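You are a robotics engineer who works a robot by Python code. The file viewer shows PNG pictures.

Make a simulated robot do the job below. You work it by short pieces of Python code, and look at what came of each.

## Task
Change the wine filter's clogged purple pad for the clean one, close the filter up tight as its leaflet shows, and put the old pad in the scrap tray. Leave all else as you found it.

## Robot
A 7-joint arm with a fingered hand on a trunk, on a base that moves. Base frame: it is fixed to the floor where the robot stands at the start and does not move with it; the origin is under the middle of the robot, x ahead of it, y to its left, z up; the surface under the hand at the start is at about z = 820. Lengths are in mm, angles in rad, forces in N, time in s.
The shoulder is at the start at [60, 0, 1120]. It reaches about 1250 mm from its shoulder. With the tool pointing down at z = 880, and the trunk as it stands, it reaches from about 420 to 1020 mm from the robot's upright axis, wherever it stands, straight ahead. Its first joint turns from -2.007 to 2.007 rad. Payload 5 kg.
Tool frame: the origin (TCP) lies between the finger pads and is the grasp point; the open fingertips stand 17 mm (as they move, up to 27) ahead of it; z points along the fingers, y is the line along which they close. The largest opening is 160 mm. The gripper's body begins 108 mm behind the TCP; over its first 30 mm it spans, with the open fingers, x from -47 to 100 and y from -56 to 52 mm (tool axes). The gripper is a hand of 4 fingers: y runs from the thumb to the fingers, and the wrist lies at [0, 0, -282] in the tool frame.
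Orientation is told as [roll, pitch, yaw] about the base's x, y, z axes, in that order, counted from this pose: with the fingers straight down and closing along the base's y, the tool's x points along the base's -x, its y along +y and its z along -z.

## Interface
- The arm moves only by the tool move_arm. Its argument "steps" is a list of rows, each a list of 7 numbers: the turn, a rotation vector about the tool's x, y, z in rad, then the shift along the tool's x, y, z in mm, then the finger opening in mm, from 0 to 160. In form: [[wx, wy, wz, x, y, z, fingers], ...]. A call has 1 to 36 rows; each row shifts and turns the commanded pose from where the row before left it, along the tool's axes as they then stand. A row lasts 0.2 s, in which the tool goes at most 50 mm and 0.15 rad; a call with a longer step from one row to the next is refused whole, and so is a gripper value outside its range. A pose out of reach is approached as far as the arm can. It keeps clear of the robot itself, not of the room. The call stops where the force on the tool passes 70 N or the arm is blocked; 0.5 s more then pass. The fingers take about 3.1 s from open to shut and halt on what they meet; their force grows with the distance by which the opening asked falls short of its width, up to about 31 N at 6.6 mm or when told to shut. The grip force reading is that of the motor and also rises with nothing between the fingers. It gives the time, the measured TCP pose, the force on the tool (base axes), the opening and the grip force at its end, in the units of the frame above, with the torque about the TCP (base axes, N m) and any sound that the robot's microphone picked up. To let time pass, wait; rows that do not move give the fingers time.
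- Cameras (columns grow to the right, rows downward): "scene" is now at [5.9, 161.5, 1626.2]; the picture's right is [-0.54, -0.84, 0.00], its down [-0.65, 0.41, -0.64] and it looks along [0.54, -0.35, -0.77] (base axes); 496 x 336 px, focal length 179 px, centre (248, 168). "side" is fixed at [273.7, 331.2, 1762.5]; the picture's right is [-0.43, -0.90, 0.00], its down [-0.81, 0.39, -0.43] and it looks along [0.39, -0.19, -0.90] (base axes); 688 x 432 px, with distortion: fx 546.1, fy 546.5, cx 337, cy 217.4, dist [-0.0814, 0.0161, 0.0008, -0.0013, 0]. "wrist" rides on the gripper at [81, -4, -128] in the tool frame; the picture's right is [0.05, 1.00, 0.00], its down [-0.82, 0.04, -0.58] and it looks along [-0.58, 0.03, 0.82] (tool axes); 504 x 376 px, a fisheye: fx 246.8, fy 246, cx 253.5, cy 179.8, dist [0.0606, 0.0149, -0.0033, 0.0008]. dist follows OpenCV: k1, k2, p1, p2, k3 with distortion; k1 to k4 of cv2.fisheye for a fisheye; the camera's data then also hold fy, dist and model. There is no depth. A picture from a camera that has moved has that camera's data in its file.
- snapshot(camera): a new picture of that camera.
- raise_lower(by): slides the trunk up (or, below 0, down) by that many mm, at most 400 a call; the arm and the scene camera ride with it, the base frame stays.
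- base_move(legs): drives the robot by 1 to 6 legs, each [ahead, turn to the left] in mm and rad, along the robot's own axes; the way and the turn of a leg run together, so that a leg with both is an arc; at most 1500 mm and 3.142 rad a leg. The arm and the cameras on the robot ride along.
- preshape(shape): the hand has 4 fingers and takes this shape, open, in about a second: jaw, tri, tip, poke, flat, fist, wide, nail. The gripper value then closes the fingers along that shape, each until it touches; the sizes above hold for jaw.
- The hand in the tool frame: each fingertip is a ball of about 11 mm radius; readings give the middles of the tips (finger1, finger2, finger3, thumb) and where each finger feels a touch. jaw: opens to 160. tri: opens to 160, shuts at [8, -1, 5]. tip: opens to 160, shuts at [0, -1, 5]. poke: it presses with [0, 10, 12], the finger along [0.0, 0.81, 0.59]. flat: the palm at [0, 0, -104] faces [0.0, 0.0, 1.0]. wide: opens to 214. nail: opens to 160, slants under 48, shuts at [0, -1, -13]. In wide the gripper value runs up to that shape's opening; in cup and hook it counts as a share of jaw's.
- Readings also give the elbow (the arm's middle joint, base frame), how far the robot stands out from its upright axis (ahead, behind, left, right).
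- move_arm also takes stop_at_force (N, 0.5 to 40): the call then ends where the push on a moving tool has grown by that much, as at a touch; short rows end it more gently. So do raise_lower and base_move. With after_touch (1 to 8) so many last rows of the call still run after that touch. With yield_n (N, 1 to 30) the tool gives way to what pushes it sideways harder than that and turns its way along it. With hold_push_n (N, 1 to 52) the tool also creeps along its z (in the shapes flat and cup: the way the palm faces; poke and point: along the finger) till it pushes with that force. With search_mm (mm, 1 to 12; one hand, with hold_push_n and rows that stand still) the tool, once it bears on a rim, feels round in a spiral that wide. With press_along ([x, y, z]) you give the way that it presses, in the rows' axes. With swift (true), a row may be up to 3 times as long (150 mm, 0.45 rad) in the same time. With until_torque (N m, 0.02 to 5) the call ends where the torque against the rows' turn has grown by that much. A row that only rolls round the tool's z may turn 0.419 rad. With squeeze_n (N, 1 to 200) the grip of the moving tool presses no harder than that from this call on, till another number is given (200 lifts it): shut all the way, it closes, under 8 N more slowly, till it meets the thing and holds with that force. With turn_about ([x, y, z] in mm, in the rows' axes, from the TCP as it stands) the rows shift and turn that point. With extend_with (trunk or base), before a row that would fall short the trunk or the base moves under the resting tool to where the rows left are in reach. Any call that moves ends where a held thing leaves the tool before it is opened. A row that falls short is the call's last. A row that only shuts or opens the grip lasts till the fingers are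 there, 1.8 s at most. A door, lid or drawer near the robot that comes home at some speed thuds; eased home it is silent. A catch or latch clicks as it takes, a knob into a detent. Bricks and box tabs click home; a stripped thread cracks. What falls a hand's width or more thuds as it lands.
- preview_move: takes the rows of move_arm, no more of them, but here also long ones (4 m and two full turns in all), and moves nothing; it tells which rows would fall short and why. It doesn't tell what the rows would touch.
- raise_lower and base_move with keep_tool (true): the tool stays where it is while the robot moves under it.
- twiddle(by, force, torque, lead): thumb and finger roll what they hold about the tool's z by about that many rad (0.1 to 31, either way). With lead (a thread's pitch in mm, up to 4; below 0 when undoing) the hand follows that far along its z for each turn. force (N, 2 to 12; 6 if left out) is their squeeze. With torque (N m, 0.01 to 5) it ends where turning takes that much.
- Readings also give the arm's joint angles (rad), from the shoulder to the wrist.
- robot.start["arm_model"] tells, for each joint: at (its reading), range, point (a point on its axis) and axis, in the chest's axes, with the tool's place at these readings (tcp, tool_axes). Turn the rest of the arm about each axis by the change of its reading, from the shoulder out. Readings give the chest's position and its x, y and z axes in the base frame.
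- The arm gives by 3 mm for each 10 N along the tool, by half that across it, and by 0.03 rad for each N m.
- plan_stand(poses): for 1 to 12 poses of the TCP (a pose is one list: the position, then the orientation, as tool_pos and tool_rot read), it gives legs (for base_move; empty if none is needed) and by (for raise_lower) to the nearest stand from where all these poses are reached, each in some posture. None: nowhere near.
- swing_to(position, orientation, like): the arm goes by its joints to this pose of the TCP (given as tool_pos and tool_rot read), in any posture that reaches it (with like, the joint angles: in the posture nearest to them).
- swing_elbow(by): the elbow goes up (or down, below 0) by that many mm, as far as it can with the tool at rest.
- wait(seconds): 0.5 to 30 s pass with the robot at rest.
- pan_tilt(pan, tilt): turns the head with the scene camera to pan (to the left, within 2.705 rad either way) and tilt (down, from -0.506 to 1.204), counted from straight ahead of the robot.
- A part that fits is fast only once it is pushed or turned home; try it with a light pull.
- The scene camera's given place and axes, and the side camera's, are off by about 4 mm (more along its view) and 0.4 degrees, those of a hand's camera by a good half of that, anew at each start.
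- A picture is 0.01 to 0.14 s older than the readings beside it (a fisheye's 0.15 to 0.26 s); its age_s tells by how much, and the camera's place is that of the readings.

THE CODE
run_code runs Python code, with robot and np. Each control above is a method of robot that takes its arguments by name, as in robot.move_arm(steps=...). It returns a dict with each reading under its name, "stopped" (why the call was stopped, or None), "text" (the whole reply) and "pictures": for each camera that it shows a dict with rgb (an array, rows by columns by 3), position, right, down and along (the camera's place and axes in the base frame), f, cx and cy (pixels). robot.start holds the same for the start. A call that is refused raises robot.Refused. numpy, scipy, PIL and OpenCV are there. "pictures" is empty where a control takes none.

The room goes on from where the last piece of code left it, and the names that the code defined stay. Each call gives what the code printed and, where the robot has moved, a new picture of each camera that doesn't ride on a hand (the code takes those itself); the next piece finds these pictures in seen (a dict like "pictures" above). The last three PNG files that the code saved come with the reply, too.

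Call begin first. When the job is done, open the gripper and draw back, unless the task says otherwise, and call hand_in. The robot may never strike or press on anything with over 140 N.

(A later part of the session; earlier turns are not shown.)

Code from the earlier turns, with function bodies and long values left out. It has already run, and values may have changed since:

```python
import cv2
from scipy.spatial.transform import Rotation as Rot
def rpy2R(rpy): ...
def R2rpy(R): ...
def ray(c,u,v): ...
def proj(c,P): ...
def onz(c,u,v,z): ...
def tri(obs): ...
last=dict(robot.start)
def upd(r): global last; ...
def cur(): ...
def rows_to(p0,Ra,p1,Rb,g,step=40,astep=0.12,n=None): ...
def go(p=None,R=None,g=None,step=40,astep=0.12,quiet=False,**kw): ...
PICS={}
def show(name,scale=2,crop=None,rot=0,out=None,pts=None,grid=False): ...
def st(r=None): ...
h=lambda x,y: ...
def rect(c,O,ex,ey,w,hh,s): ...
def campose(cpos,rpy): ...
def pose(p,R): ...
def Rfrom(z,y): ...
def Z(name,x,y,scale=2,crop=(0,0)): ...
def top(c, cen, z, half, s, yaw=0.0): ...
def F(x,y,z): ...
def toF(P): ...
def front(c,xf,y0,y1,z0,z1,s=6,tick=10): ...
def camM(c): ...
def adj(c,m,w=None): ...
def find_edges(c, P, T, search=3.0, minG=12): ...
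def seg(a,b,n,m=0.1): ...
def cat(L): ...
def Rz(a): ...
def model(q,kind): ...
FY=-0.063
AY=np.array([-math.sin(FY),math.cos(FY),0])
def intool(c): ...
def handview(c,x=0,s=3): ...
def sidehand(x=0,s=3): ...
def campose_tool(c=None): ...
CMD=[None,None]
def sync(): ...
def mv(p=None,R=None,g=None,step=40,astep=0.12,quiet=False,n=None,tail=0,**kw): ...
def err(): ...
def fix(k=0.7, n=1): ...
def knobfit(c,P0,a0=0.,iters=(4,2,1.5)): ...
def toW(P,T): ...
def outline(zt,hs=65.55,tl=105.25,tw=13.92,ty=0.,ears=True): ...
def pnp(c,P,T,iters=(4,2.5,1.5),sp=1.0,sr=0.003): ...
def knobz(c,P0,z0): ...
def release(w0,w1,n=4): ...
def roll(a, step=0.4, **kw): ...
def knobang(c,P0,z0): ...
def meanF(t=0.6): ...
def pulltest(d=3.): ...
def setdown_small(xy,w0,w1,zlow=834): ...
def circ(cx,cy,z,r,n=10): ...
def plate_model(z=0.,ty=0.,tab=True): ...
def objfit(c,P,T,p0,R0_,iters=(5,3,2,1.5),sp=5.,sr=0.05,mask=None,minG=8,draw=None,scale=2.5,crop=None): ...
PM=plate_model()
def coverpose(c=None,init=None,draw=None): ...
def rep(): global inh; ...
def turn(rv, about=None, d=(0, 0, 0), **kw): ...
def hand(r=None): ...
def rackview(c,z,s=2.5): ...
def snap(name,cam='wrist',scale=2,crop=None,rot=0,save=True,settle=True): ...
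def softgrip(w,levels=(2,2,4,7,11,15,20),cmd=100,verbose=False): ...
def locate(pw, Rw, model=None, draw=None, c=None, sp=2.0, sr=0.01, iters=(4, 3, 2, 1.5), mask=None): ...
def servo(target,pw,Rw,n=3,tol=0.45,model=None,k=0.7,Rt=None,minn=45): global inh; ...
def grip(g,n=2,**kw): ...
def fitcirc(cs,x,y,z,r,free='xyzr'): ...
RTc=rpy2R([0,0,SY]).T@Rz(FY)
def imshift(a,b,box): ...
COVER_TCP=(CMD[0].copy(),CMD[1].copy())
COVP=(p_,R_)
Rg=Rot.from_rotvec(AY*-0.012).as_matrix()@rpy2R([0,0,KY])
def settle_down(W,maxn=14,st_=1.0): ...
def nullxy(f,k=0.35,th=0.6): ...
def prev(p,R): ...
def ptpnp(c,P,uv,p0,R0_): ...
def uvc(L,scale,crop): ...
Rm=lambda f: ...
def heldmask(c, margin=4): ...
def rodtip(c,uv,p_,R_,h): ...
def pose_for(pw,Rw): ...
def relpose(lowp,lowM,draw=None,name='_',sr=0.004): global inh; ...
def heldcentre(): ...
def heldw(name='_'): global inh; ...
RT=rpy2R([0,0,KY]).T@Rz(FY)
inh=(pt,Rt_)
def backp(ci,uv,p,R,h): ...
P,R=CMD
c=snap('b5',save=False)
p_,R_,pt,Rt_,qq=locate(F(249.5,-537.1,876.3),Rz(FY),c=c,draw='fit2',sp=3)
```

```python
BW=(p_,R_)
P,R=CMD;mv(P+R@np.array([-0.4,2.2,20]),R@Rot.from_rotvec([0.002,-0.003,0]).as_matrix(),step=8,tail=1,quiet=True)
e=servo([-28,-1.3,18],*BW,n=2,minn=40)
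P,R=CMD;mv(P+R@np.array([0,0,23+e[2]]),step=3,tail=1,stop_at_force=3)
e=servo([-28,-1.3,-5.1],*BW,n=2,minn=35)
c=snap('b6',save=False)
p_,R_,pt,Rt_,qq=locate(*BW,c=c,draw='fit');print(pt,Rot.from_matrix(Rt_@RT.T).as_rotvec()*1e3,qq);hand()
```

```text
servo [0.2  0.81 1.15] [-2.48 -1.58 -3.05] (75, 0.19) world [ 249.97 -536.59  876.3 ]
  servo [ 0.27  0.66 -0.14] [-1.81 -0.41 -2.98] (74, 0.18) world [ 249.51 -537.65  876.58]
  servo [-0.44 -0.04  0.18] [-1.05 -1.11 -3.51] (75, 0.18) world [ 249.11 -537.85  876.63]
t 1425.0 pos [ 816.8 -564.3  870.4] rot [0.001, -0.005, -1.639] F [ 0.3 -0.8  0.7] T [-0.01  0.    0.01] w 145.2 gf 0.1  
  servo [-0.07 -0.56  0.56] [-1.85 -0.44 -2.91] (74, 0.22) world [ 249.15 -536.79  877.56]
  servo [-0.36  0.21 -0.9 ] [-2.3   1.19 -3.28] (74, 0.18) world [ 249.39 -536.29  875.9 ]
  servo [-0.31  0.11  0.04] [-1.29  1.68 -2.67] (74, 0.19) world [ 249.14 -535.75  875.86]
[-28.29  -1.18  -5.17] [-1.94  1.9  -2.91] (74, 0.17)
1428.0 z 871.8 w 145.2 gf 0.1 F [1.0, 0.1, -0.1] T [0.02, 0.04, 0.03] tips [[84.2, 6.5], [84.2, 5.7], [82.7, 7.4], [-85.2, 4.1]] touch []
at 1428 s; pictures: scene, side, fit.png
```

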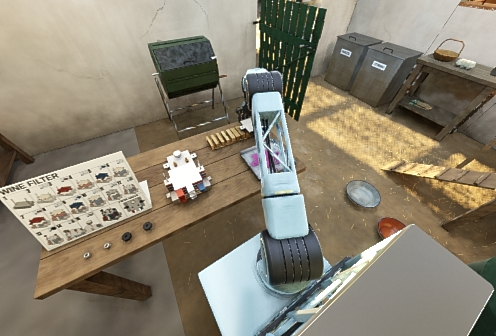

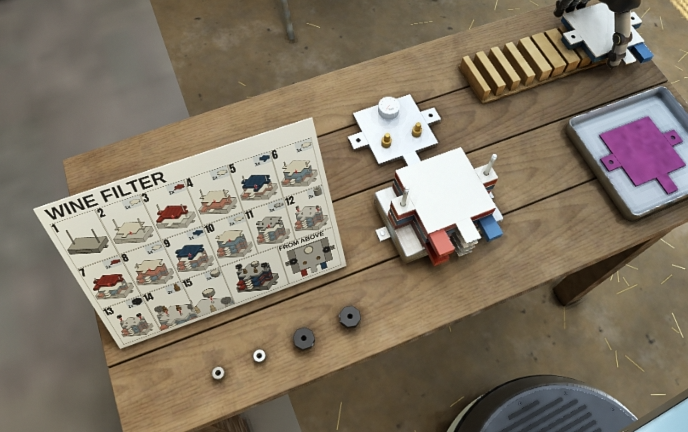

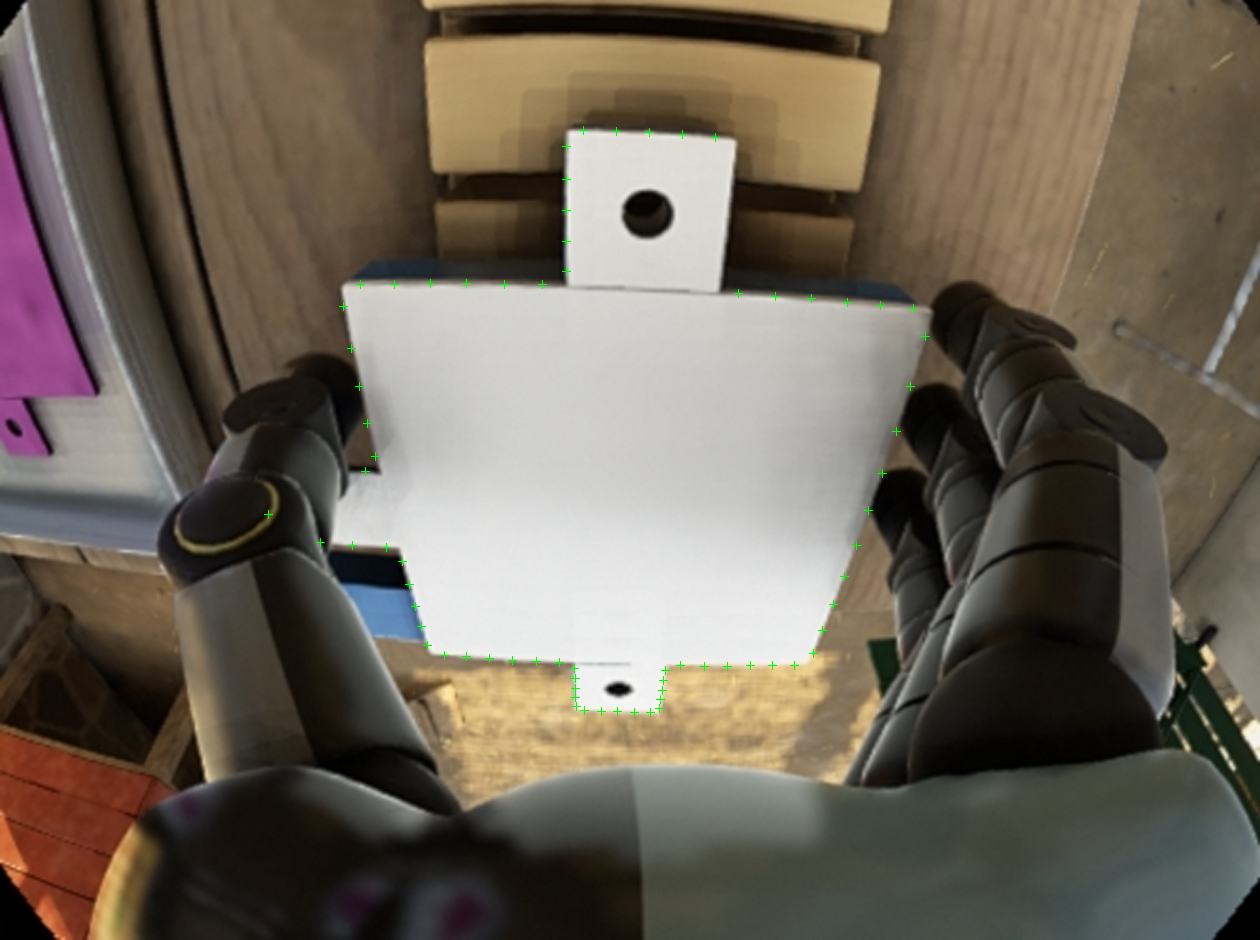

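```python
inh=(pt,Rt_)
grip(139,2);grip(136,2)
for sq in (2,2,4,6,8,10,13,16,19):
    r=grip(100,3,squeeze_n=sq)
    if sq in (2,6,19): hand()
    if r['contact_force'][2]>3.5: print('push-up',sq);hand();break
w,rw=heldw('b7')
turn([0,0,0],d=(0,0,6),step=2);w,rw=heldw('b7');hand()
show('b7',2)
show('b7',14,crop=(220,45,300,120),out='z1')
```

```text
1431.0 z 871.9 w 129.2 gf 2.2 F [0.6, -0.5, 0.3] T [-0.01, 0.02, 0.0] tips [[74.1, 7.0], [73.3, 6.9], [72.3, 7.3], [-79.2, 3.8]] touch [[64.8, 6.9], [64.0, 6.6], [63.7, 6.8], [-67.3, 2.0]]
1431.7 z 871.8 w 128.7 gf 2.2 F [0.4, -0.4, 0.2] T [-0.02, 0.05, 0.04] tips [[74.2, 5.3], [74.5, 6.5], [72.3, 7.3], [-79.2, 3.8]] touch [[64.9, 5.6], [63.7, 6.4], [64.1, 6.9], [-67.9, 1.6]]
1433.1 z 871.5 w 126.8 gf 6.0 F [-0.4, -0.4, -0.9] T [0.0, -0.02, -0.03] tips [[74.2, 5.3], [73.5, 5.9], [72.3, 5.4], [-78.0, 3.7]] touch [[64.3, 6.3], [64.7, 5.6], [64.5, 6.4], [-68.2, 2.6]]
1436.6 z 871.4 w 124.4 gf 19.2 F [-0.5, -0.5, -1.0] T [-0.02, -0.05, 0.03] tips [[72.9, 6.3], [72.1, 5.8], [71.9, 6.0], [-76.7, 3.4]] touch [[64.4, 5.4], [63.4, 6.3], [64.6, 5.7], [-68.0, 1.1]]
inh [-28.65  -1.12  -5.42] [-3.26  0.09  5.38] (70, 0.18) | world [ 249.07 -536.01  875.84] [-5.05 -5.72 -8.97] F [-0.23, 0.19, 0.31]
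inh [-28.72  -0.66  -5.18] [ 7.21  7.12 12.6 ] (70, 0.23) | world [ 249.58 -537.39  883.64] [  4.39   5.04 -16.31] F [-0.22, 0.02, -2.22]
1438.9 z 877.2 w 124.4 gf 19.5 F [-0.3, -0.3, -2.5] T [0.06, -0.01, -0.01] tips [[72.9, 6.3], [72.1, 5.8], [71.9, 6.0], [-76.7, 3.4]] touch [[65.3, 6.2], [64.4, 6.0], [63.2, 5.8], [-67.7, 1.0]]
at 1439 s; pictures: scene, side, b7.png, z1.png
```

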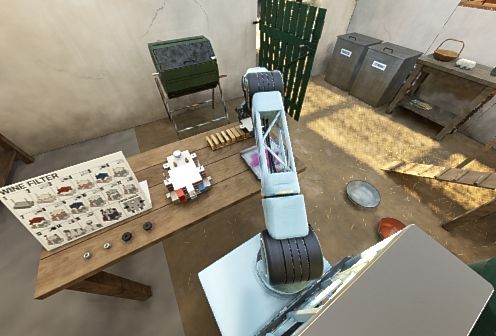

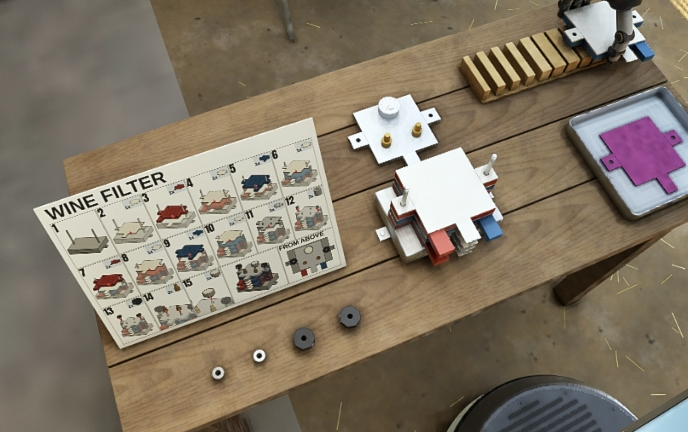

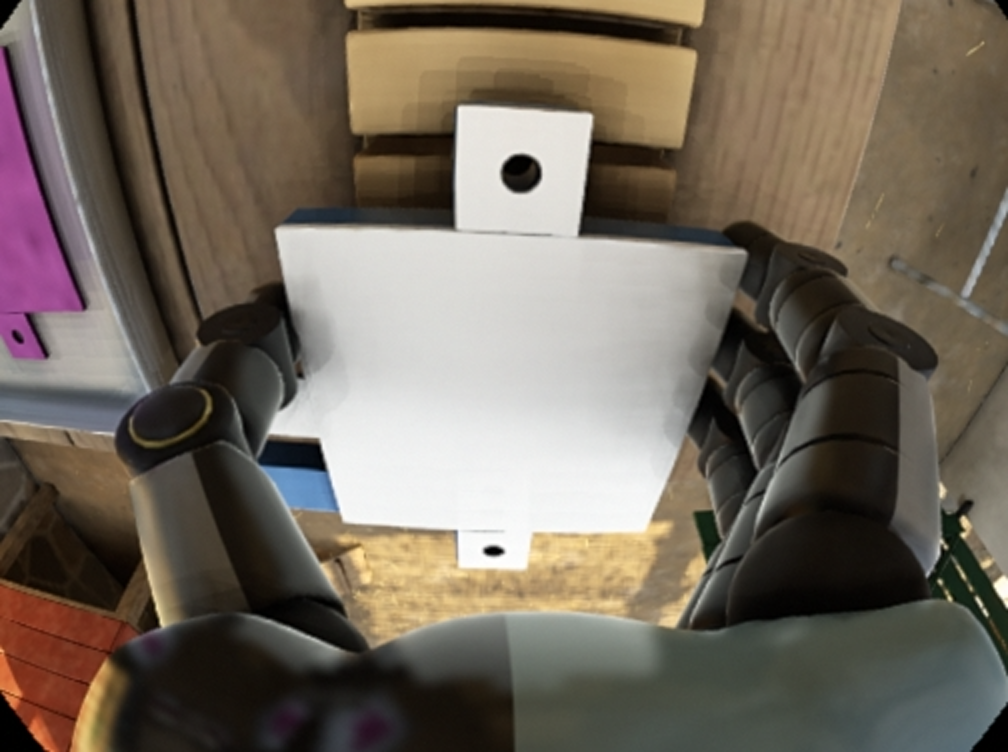

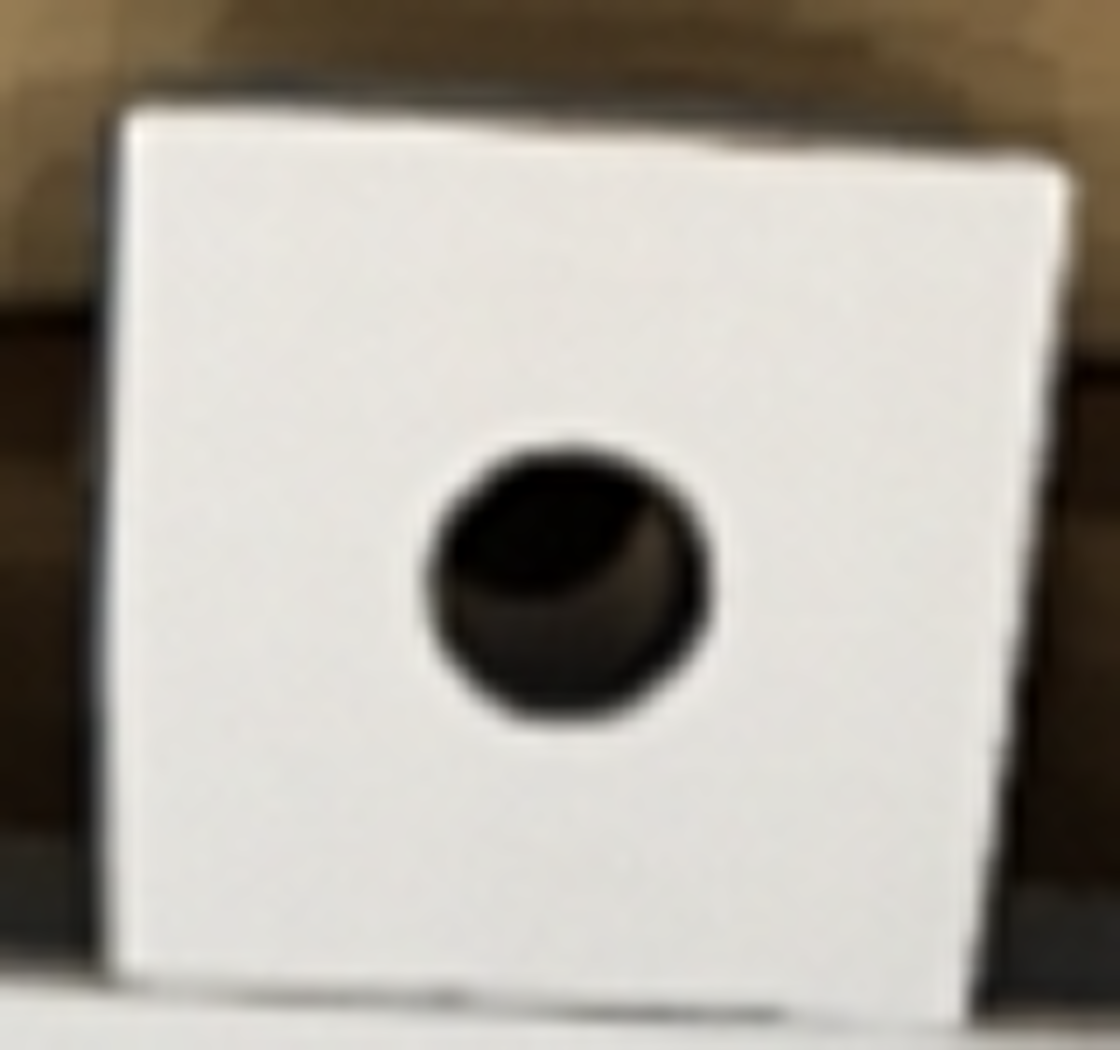

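```python
c=PICS['b7'];ci=intool(c)
E=cat([seg((-62,65.55,-19.6),(-22,65.55,-19.6),6),seg((22,65.55,-19.6),(62,65.55,-19.6),6),seg((-72,-35.08,-3.95),(-92,-35.08,-3.95),4),seg((-72,-62.92,-3.95),(-92,-62.92,-3.95),4)])
W=E[0]@inh[1].T+inh[0]
PICS['_d']=ci;show('_d',5,crop=(110,90,390,290),out='z1',pts=W)
me,nr,ok=find_edges(ci,W,E[1]@inh[1].T,search=3,minG=4)
for u,p,o in zip(me,E[0],ok):
    if o: print(p,(rodtip(ci,u,*inh,p[2])-p).round(2))
```

```text
[-58.    65.55 -19.6 ] [-0.14 -1.36  0.  ]
[-51.6   65.55 -19.6 ] [-0.12 -1.37  0.  ]
[-45.2   65.55 -19.6 ] [-0.09 -1.23  0.  ]
[-38.8   65.55 -19.6 ] [-0.07 -1.12  0.  ]
[-32.4   65.55 -19.6 ] [-0.06 -1.12  0.  ]
[-26.    65.55 -19.6 ] [-0.04 -1.09  0.  ]
[ 26.    65.55 -19.6 ] [ 0.06 -0.97  0.  ]
[ 32.4   65.55 -19.6 ] [ 0.08 -0.97  0.  ]
[ 38.8   65.55 -19.6 ] [ 0.09 -0.97  0.  ]
[ 45.2   65.55 -19.6 ] [ 0.1  -0.95  0.  ]
[ 51.6   65.55 -19.6 ] [ 0.12 -1.02  0.  ]
[ 58.    65.55 -19.6 ] [ 0.12 -0.95  0.  ]
[-74.   -35.08  -3.95] [-0.3  -1.11 -0.  ]
[-79.33 -35.08  -3.95] [-0.23 -0.81 -0.  ]
[-84.67 -35.08  -3.95] [-0.35 -1.13 -0.  ]
[-90.   -35.08  -3.95] [-0.46 -1.37  0.  ]
[-74.   -62.92  -3.95] [-0.31 -1.2  -0.  ]
[-79.33 -62.92  -3.95] [-0.37 -1.33 -0.  ]
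[-84.67 -62.92  -3.95] [-0.34 -1.15 -0.  ]
[-90.   -62.92  -3.95] [ 0.14  0.44 -0.  ]
at 1439 s; pictures: z1.png
```

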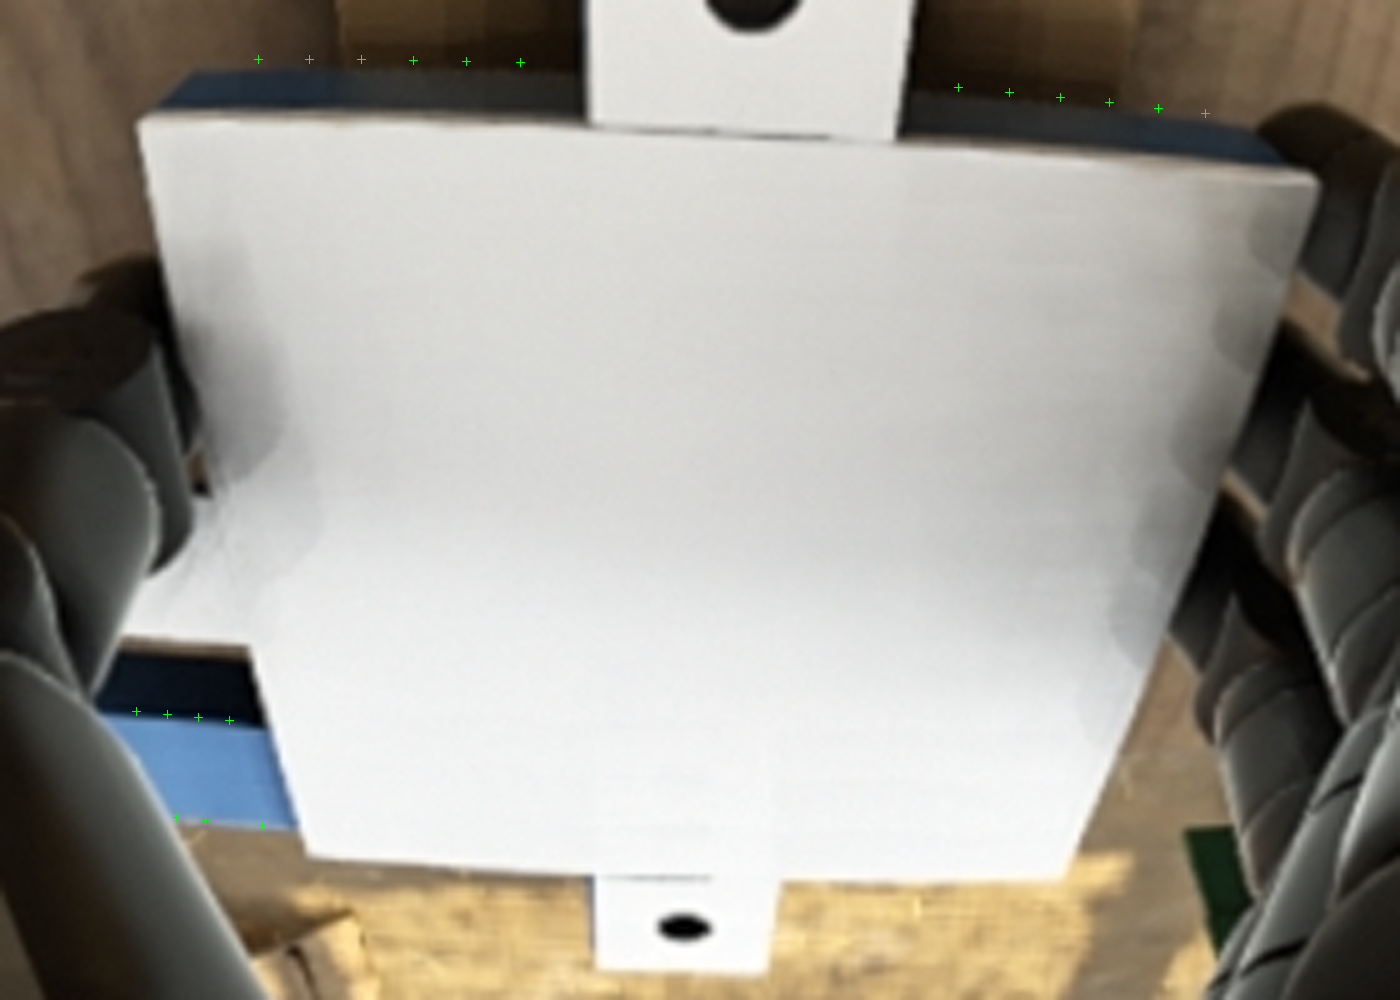

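```python
THK=[19.6]
def heldmask(c,margin=4):
    p,R=inh;ci=intool(c);m=np.zeros(c['rgb'].shape[:2],np.uint8)
    def poly(Q):
        Q=np.array(Q,float);E=np.concatenate([np.linspace(Q[i],Q[(i+1)%len(Q)],12) for i in range(len(Q))])
        for z in (0,-THK[0]/2,-THK[0]):
            cv2.fillPoly(m,[np.round(proj(ci,np.c_[E,z*np.ones(len(E))]@R.T+p)).astype(np.int32)],1)
    hs=65.55
    poly([(-hs,-hs),(hs,-hs),(hs,hs),(-hs,hs)]);poly([(-15.5,-97.3),(15.5,-97.3),(15.5,97.3),(-15.5,97.3)]);poly([(-105.3,-14),(-hs,-14),(-hs,14),(-105.3,14)])
    for Q in ([(390,350),(310,350),(140,530),(200,780),(470,820),(345,590),(395,420)],[(870,270),(960,270),(1180,430),(1180,760),(830,800),(890,640),(840,500),(870,400)],[(0,780),(1260,740),(1260,940),(0,940)]):
        cv2.fillPoly(m,[(np.array(Q)/2.5).astype(np.int32)],1)
    m=cv2.dilate(m,np.ones((2*margin+1,2*margin+1),np.uint8))
    def f(uv):
        u=np.clip(np.round(uv[:,0]).astype(int),0,m.shape[1]-1);v=np.clip(np.round(uv[:,1]).astype(int),0,m.shape[0]-1)
        return m[v,u]==0
    return f
P,R=CMD
mv(P+[0,0,150],step=15,quiet=True)
w,rw=heldw()
P,R=pose_for(F(0.4,0.6,1030),Rz(FY))
mv(P,R,step=20,quiet=True)
mv(P+[0,0,-21],step=6,quiet=True,tail=1)
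w,rw=heldw('b8')
d,r,low,c=relpose(F(0.3,0,921),PM,draw='fit',name='b8')
show('b8',14,crop=(220,45,300,120),out='z1',pts=np.array([F(0,81.6,981.5)]))
```

```text
inh [-28.78  -1.02  -4.97] [-1.13  8.04  6.41] (72, 0.22) | world [ 251.01 -536.31 1032.49] [  4.8   -5.53 -11.97] F [0.04, 0.23, -2.29]
inh [-28.86  -0.98  -4.65] [ 1.03 22.    7.99] (71, 0.16) | world [   0.12    3.34 1008.17] [14.    6.51 -4.78] F [-0.04, -0.25, -2.29]
held in lower [-0.82  2.81 87.25] [13.75 10.88 -8.93] (72, 0.2) (16, 0.06) | low [  1.16   0.52 920.89] | inh [-28.88  -0.74  -4.63] [ 5.65 21.74 11.37] | world [   0.35    3.33 1008.14]
at 1451 s; pictures: scene, side, fit.png, z1.png
```

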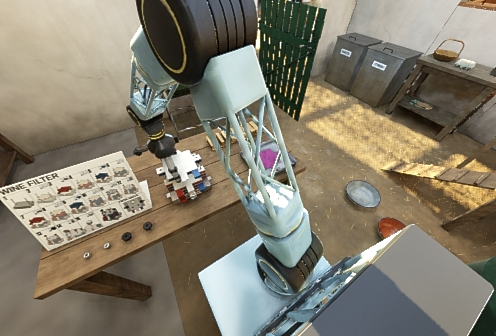

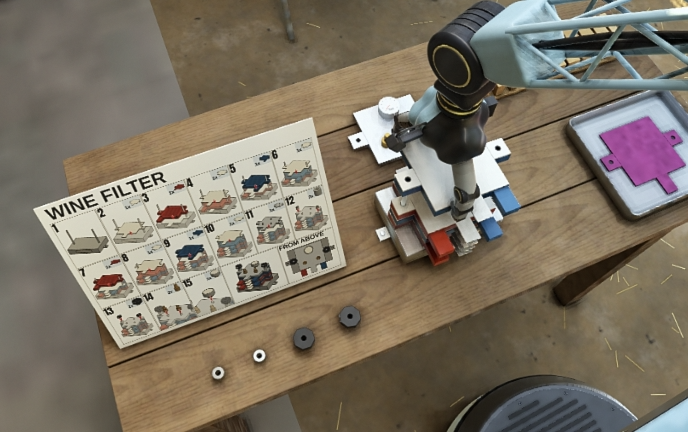

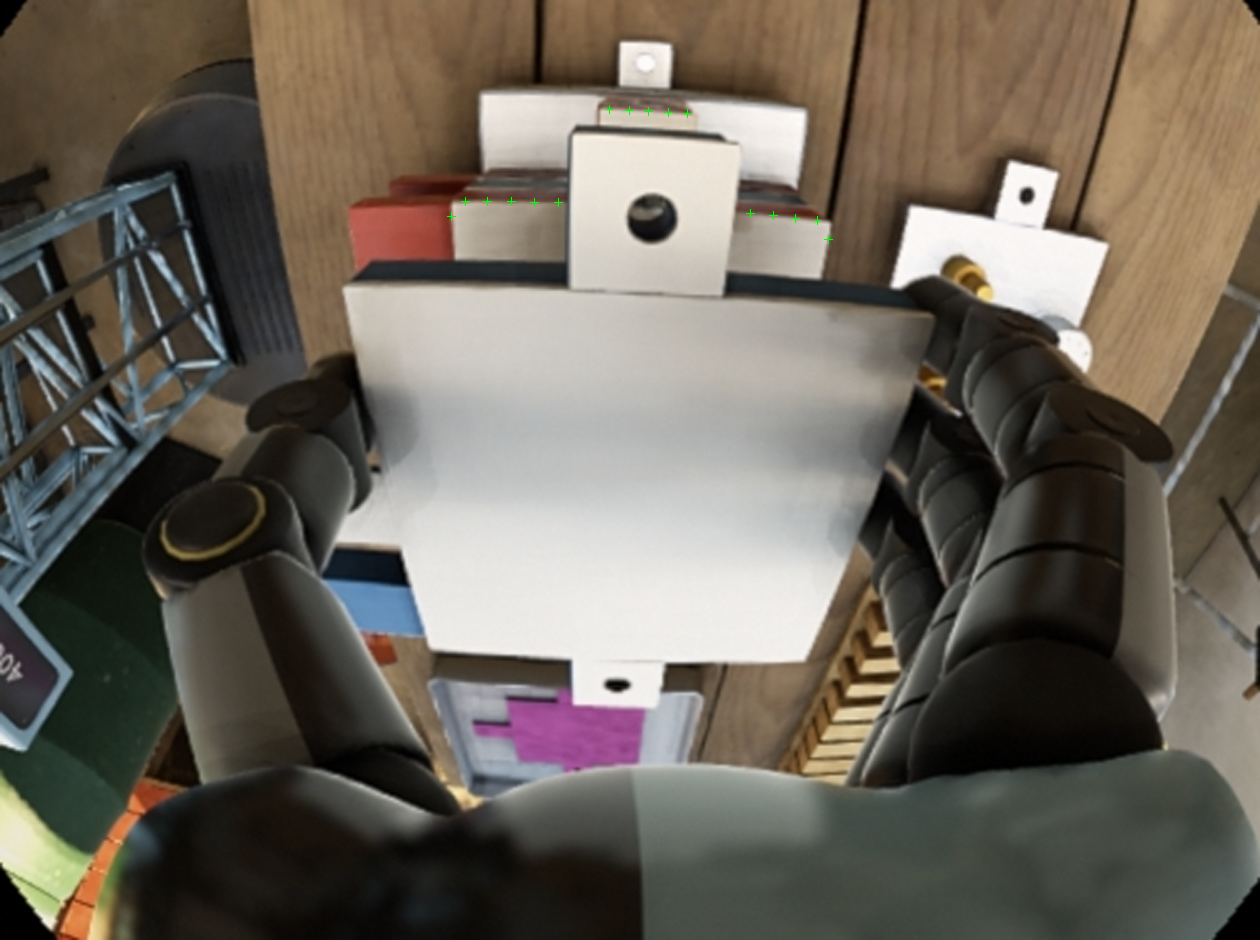

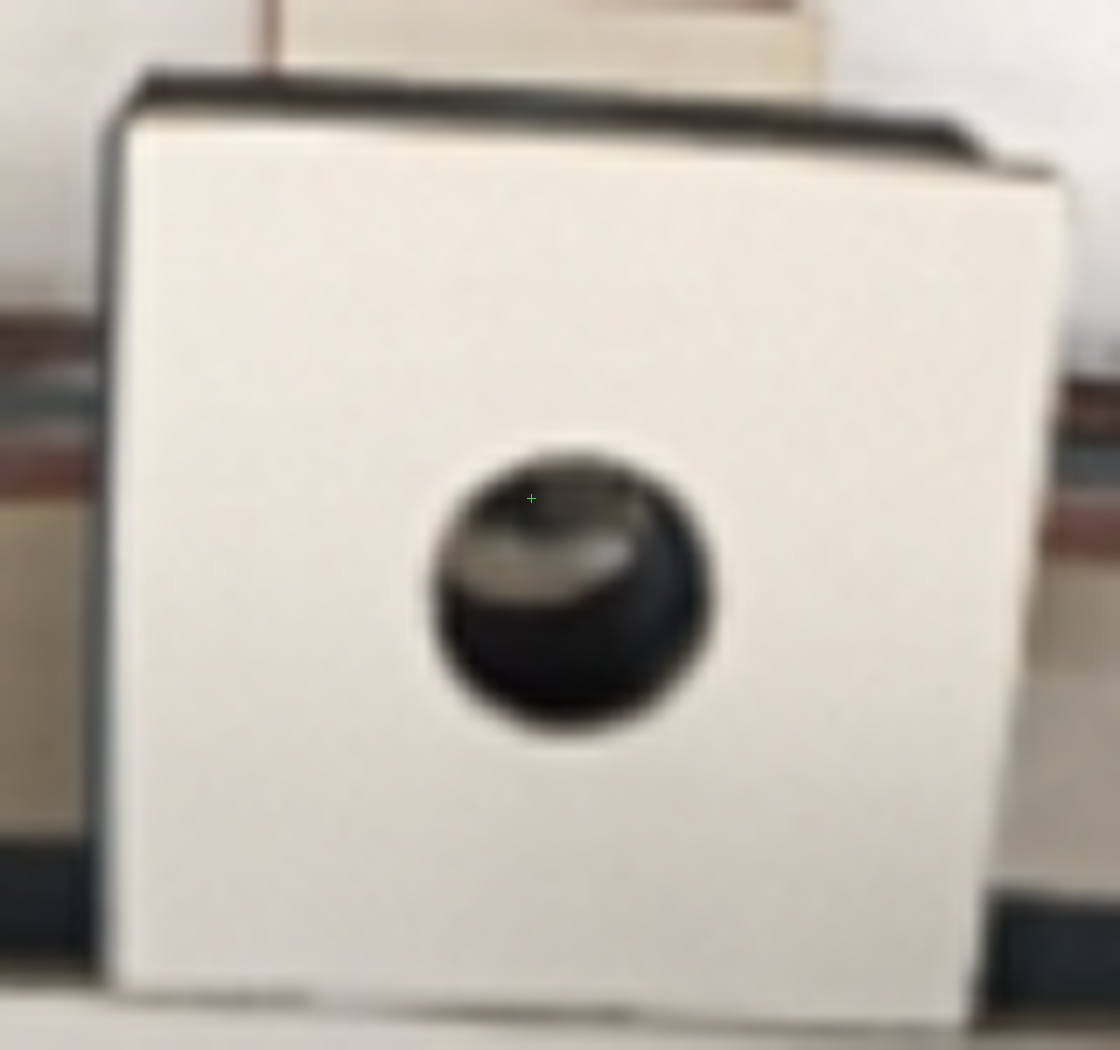

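```python
turn([-0.015,-0.007,0.006],about=heldcentre(),d=(0.7,-2.4,-2.5))
d,r,low,c=relpose(F(0.3,0,921),PM,name='b9')
P,R=campose_tool(c)
hole=lambda z,dx=0,dy=0: P+R@(inh[0]+inh[1]@np.array([dx,81.6+dy,z]))
show('b9',14,crop=(220,45,300,120),out='z1',pts=np.array([hole(-24,-0.4,-0.6)]))
```

```text
held in lower [ 0.54  0.64 85.02] [-5.8  -2.33  0.66] (74, 0.18) (18, 0.09) | low [  0.58   0.43 920.76] | inh [-28.88  -0.97  -4.66] [ 1.15 22.45  7.36] | world [   1.07    1.06 1005.78]
at 1452 s; pictures: scene, side, z1.png
```

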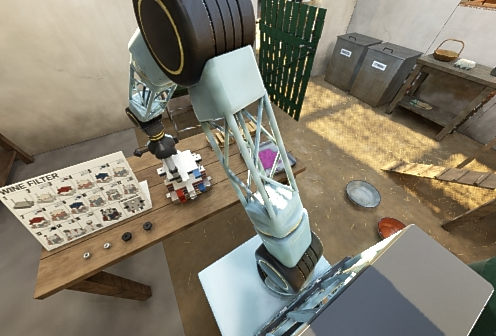

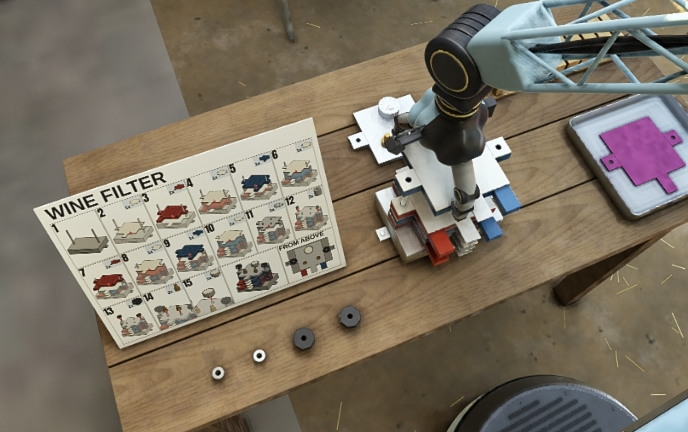

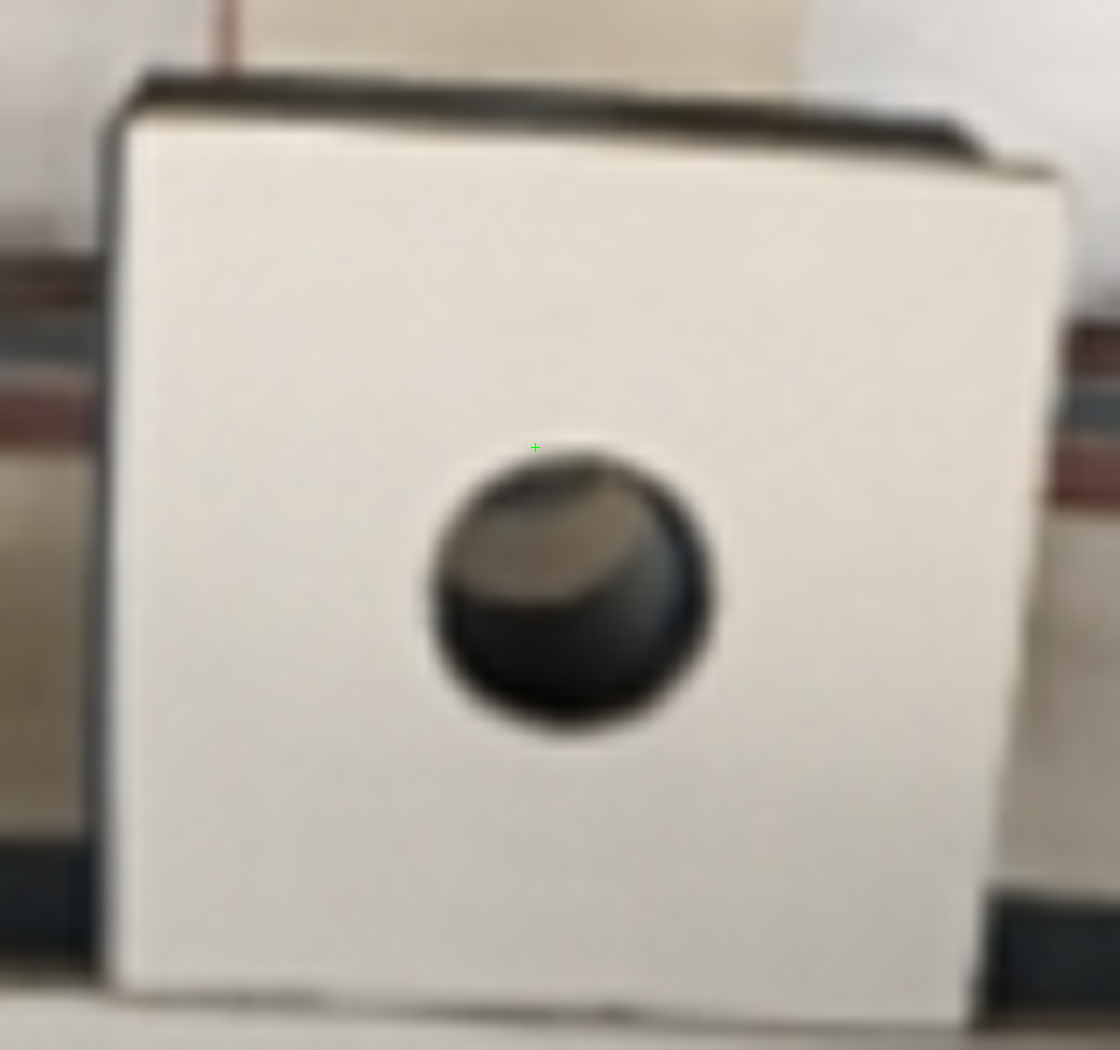

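```python
turn([0.002,0,0],about=heldcentre(),d=(0,0.9,0))
for dz in (-8,-8,-6,-5):
    r=turn([0,0,0],d=(0,0,dz),step=1.5,stop_at_force=1.8);w,rw=heldw('b10')
    if r['stopped'] or abs(inh[0][2]+4.6)>0.8: print('look');break
show('b10',2)
snap('sd',cam='side',scale=5,crop=(350,110,540,290));
```

```text
inh [-28.86  -1.    -4.67] [ 0.9  23.01  7.35] (72, 0.16) | world [  0.65   0.84 998.09] [-6.87 -4.47  1.67] F [0.15, 0.35, -1.93]
inh [-28.86  -1.    -4.69] [ 1.62 23.43  7.3 ] (73, 0.17) | world [  1.84   1.27 989.76] [-5.16 -3.85  1.71] F [0.11, 0.07, -2.35]
inh [-28.96  -0.74  -4.54] [ 6.08 22.33 12.63] (71, 0.18) | world [  1.38   0.78 985.15] [-7.56  1.9  -5.17] F [0.06, -0.07, -2.22]
inh [-28.85  -1.06  -4.67] [ 0.48 24.93  7.88] (72, 0.16) | world [  1.92   0.02 979.51] [-2.54 -4.22 -0.19] F [-0.63, -0.19, -1.8]
at 1460 s; pictures: scene, side, b10.png, sd.png
```

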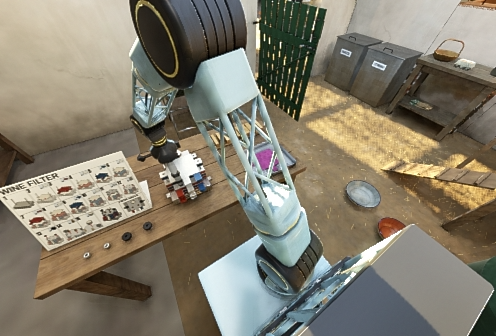

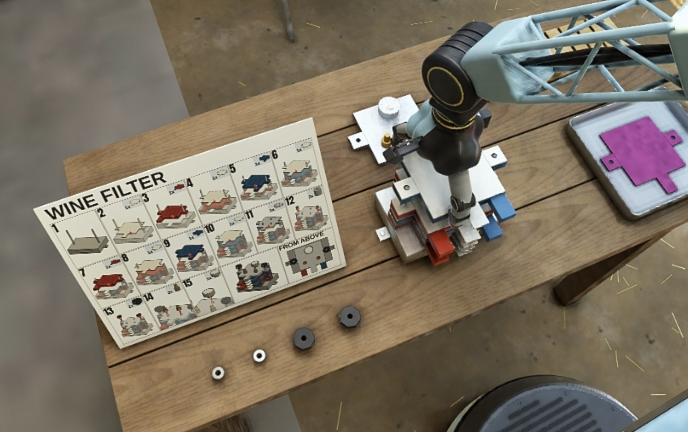

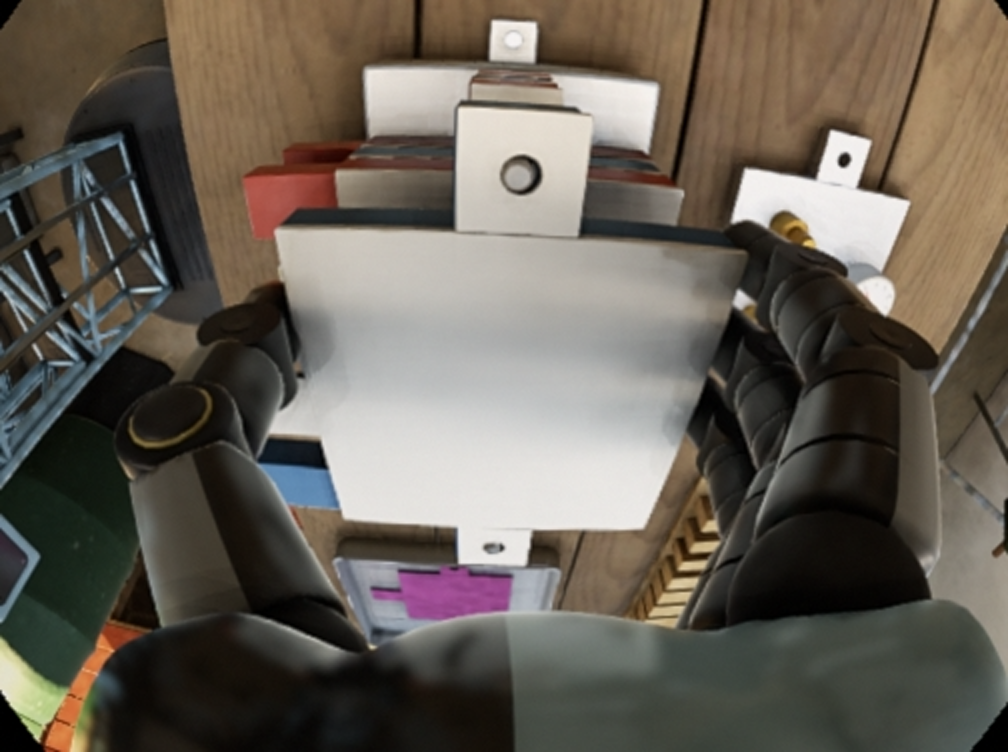

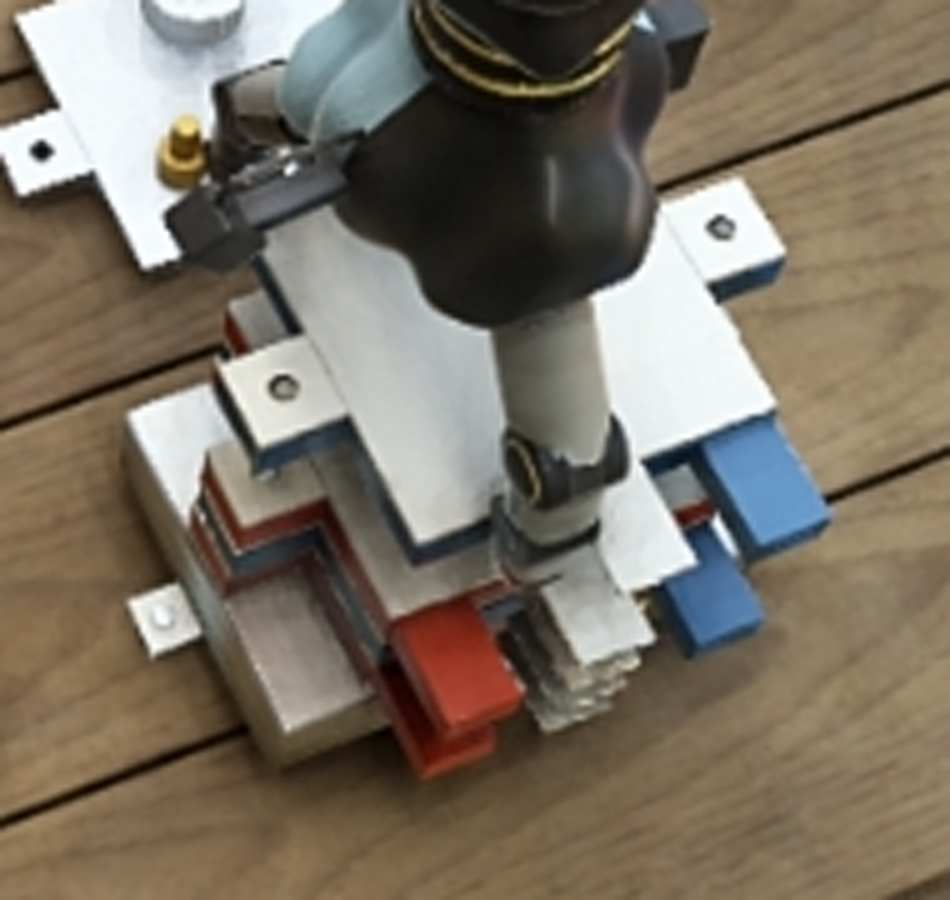

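```python
turn([0.003,0.003,0],about=heldcentre(),d=(-0.4,0,0))
for dz in (-5,-10,-10,-8):
    f=np.array(last.get('mean force',last['contact_force']))
    dn=Rz(-FY)@nullxy(f)
    r=turn([0,0,0],d=(dn[0],dn[1],dz),step=2.5,stop_at_force=2.5);w,rw=heldw()
    if r['stopped'] or abs(inh[0][2]+4.5)>1.2: print('look');break
else:
    r=turn([0,0,0],d=(0,0,-(w[2]-942)),step=1.2,stop_at_force=2);w,rw=heldw()
    print(settle_down(2.3,maxn=7,st_=0.7));w,rw=heldw('b11');hand()
```

```text
inh [-28.86  -1.05  -4.62] [ 0.32 23.81  7.59] (73, 0.18) | world [  0.83   1.19 975.86] [1.33 2.82 0.93] F [0.41, 0.33, -2.51]
inh [-28.85  -0.99  -4.55] [ 1.6  22.79  8.44] (73, 0.2) | world [  0.86   0.41 965.  ] [-0.61  6.17 -0.03] F [-0.21, 0.52, -2.0]
inh [-28.85  -1.01  -4.54] [ 0.13 25.39  7.45] (73, 0.14) | world [  0.18   0.6  954.16] [3.97 3.41 0.73] F [0.1, 0.1, -2.09]
inh [-28.92  -0.62  -4.4 ] [ 7.63 26.98 12.32] (69, 0.2) | world [  1.7   -0.17 947.56] [ 2.5 10.8 -3.4] F [-0.18, 0.44, -2.39]
t 1468.0 pos [600.  -10.1 941. ] rot [-0.003, -0.023, -1.624] F [ 0.3 -0.5 -2.5] T [ 0.07 -0.02 -0.03] w 124.8 gf 18.7 STOP stopped in row 2: the force on the tool changed by as much as was asked; the commanded pose now lies on the row's line, as far along as the tool got
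    touch : [[30.0, 65.2, 6.2], [0.2, 63.7, 7.3], [-30.4, 63.4, 5.2], [0.0, -67.7, 1.6]]
    stopped in row 2 : the force on the tool changed by as much as was asked; the commanded pose now lies on the row's line, as far along as the tool got
inh [-28.94  -0.97  -4.42] [ 0.8  28.17  9.07] (72, 0.18) | world [  1.36  -0.17 947.07] [3.86 4.01 0.05] F [0.01, 0.4, -2.07]
   [ 0.37 -0.08 -2.27] [599.9, -10.0, 941.1] [0.08, -0.01, 0.0]
   [ 0.92  1.53 -1.64] [600.7, -10.6, 940.0] [0.08, -0.01, 0.03]
   [ 1.03  2.47 -1.66] [600.7, -10.7, 939.9] [0.08, -0.03, 0.04]
   [ 1.21  2.85 -1.32] [599.2, -11.9, 939.4] [0.07, 0.0, 0.05]
   [ 1.22  2.66 -1.24] [599.2, -11.9, 939.4] [0.06, -0.09, 0.06]
   [ 0.94  2.59 -2.25] [600.9, -11.0, 936.6] [0.09, -0.04, 0.02]
   [ 1.12  2.43 -2.51] [600.9, -11.0, 936.6] [0.04, -0.02, -0.02]
False
inh [-28.77  -1.12  -4.56] [ 1.09 30.11  9.6 ] (72, 0.22) | world [ -0.28   2.35 942.16] [ 7.2   1.08 -0.71] F [1.77, 2.25, -1.26]
1477.0 z 936.1 w 124.3 gf 18.3 F [2.0, 1.6, -1.0] T [0.05, -0.07, 0.02] tips [[72.9, 6.3], [72.5, 6.5], [72.8, 7.6], [-76.7, 3.4]] touch [[64.1, 5.2], [64.4, 6.3], [64.4, 6.6], [-68.6, 0.6]]
at 1477 s; pictures: scene, side
```

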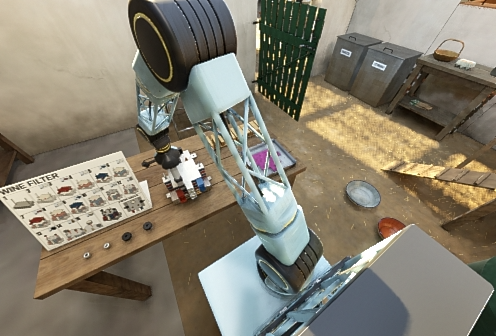

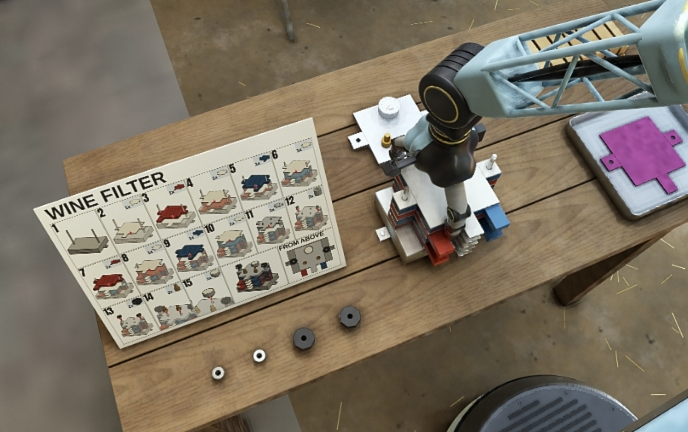

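```python
for i in range(6):
    f=meanF(0.6);print(f,last['tool_pos'])
    dn=Rz(-FY)@nullxy(f,k=0.3)
    if f[2]>-0.3 and np.abs(f[:2]).max()<1.2: break
    turn([-0.001,0,0],about=heldcentre(),d=(dn[0],dn[1],-0.6 if f[2]<-0.3 else 0))
w,rw=heldw('b11');hand()
```

```text
[ 1.91  2.59 -1.26] [601.0, -11.0, 936.1]
[ 0.4   0.14 -1.45] [600.4, -12.1, 936.5]
[ 0.09 -0.19 -0.83] [600.9, -11.2, 935.9]
[ 0.29 -0.28  0.19] [601.1, -11.1, 935.8]
inh [-28.06  -1.25  -4.38] [-4.16 17.55  7.49] (69, 0.2) | world [  0.89   2.31 939.18] [-7.29 -3.68  0.74] F [0.36, 0.12, -0.31]
1481.7 z 935.8 w 120.0 gf 19.4 F [1.2, 0.1, 0.1] T [-0.02, -0.09, 0.0] tips [[69.7, 6.2], [70.2, 6.6], [68.8, 7.2], [-75.0, 4.4]] touch [[63.7, 7.1], [63.9, 7.0], [64.2, 7.5], [-68.1, 1.3]]
at 1482 s; pictures: scene, side
```

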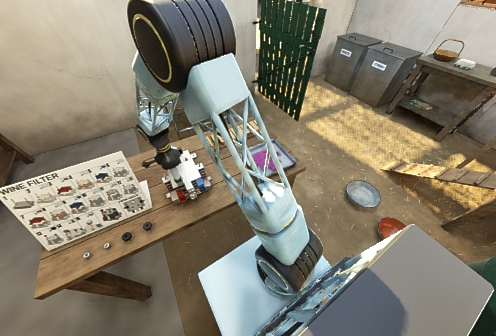

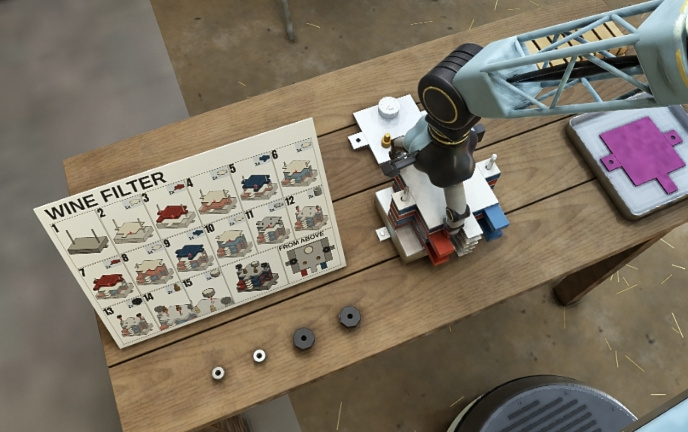

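```python
for g in (119,123,127,131,137,146):
    grip(g,2)
hand()
P,R=CMD
r=mv(P+1.0*AY+[0,0,28],step=3,stop_at_force=3,quiet=True)
c=snap('b12',save=False);p_,R_,pt,Rt_,qq=locate(F(0,0,940.8),Rz(FY),c=c,draw='fit')
print(toF(p_),Rot.from_matrix(Rz(-FY)@R_).as_rotvec()*1e3,qq)
mv(P+1.0*AY+[0,0,110],step=15,quiet=True)
print(COVP,COVER_TCP,toF(COVER_TCP[0]),R2rpy(COVER_TCP[1]),RTc)
mv(F(211,-6,1040),[0,0,FY],step=25,quiet=True,g=118)
snap('sd',cam='side',scale=5,crop=(350,110,540,290));print(last['joint angles'])
```

```text
1486.7 z 932.4 w 145.5 gf 0.0 F [0.1, 0.0, 0.1] T [-0.03, 0.03, -0.01] tips [[82.8, 7.2], [84.2, 5.5], [82.9, 6.2], [-85.7, 4.1]] touch []
[  0.61   1.85 940.81] [-5.91 -1.47  0.47] (78, 0.21)
(array([800.69, -58.85, 830.17]), array([[ 1.  ,  0.06, -0.  ],
       [-0.06,  1.  ,  0.  ],
       [ 0.  , -0.  ,  1.  ]])) (array([808.23, -61.02, 850.01]), array([[-0.06, -1.  , -0.01],
       [-1.  ,  0.06, -0.  ],
       [ 0.  ,  0.01, -1.  ]])) [211.69  -7.59 850.01] [0.01 0.   1.51] [[ 0. -1.  0.]
 [-1. -0.  0.]
 [ 0.  0. -1.]]
[0.07, 0.726, 0.358, 1.3, -0.255, 1.162, -1.203]
at 1495 s; pictures: scene, side, fit.png, sd.png
```

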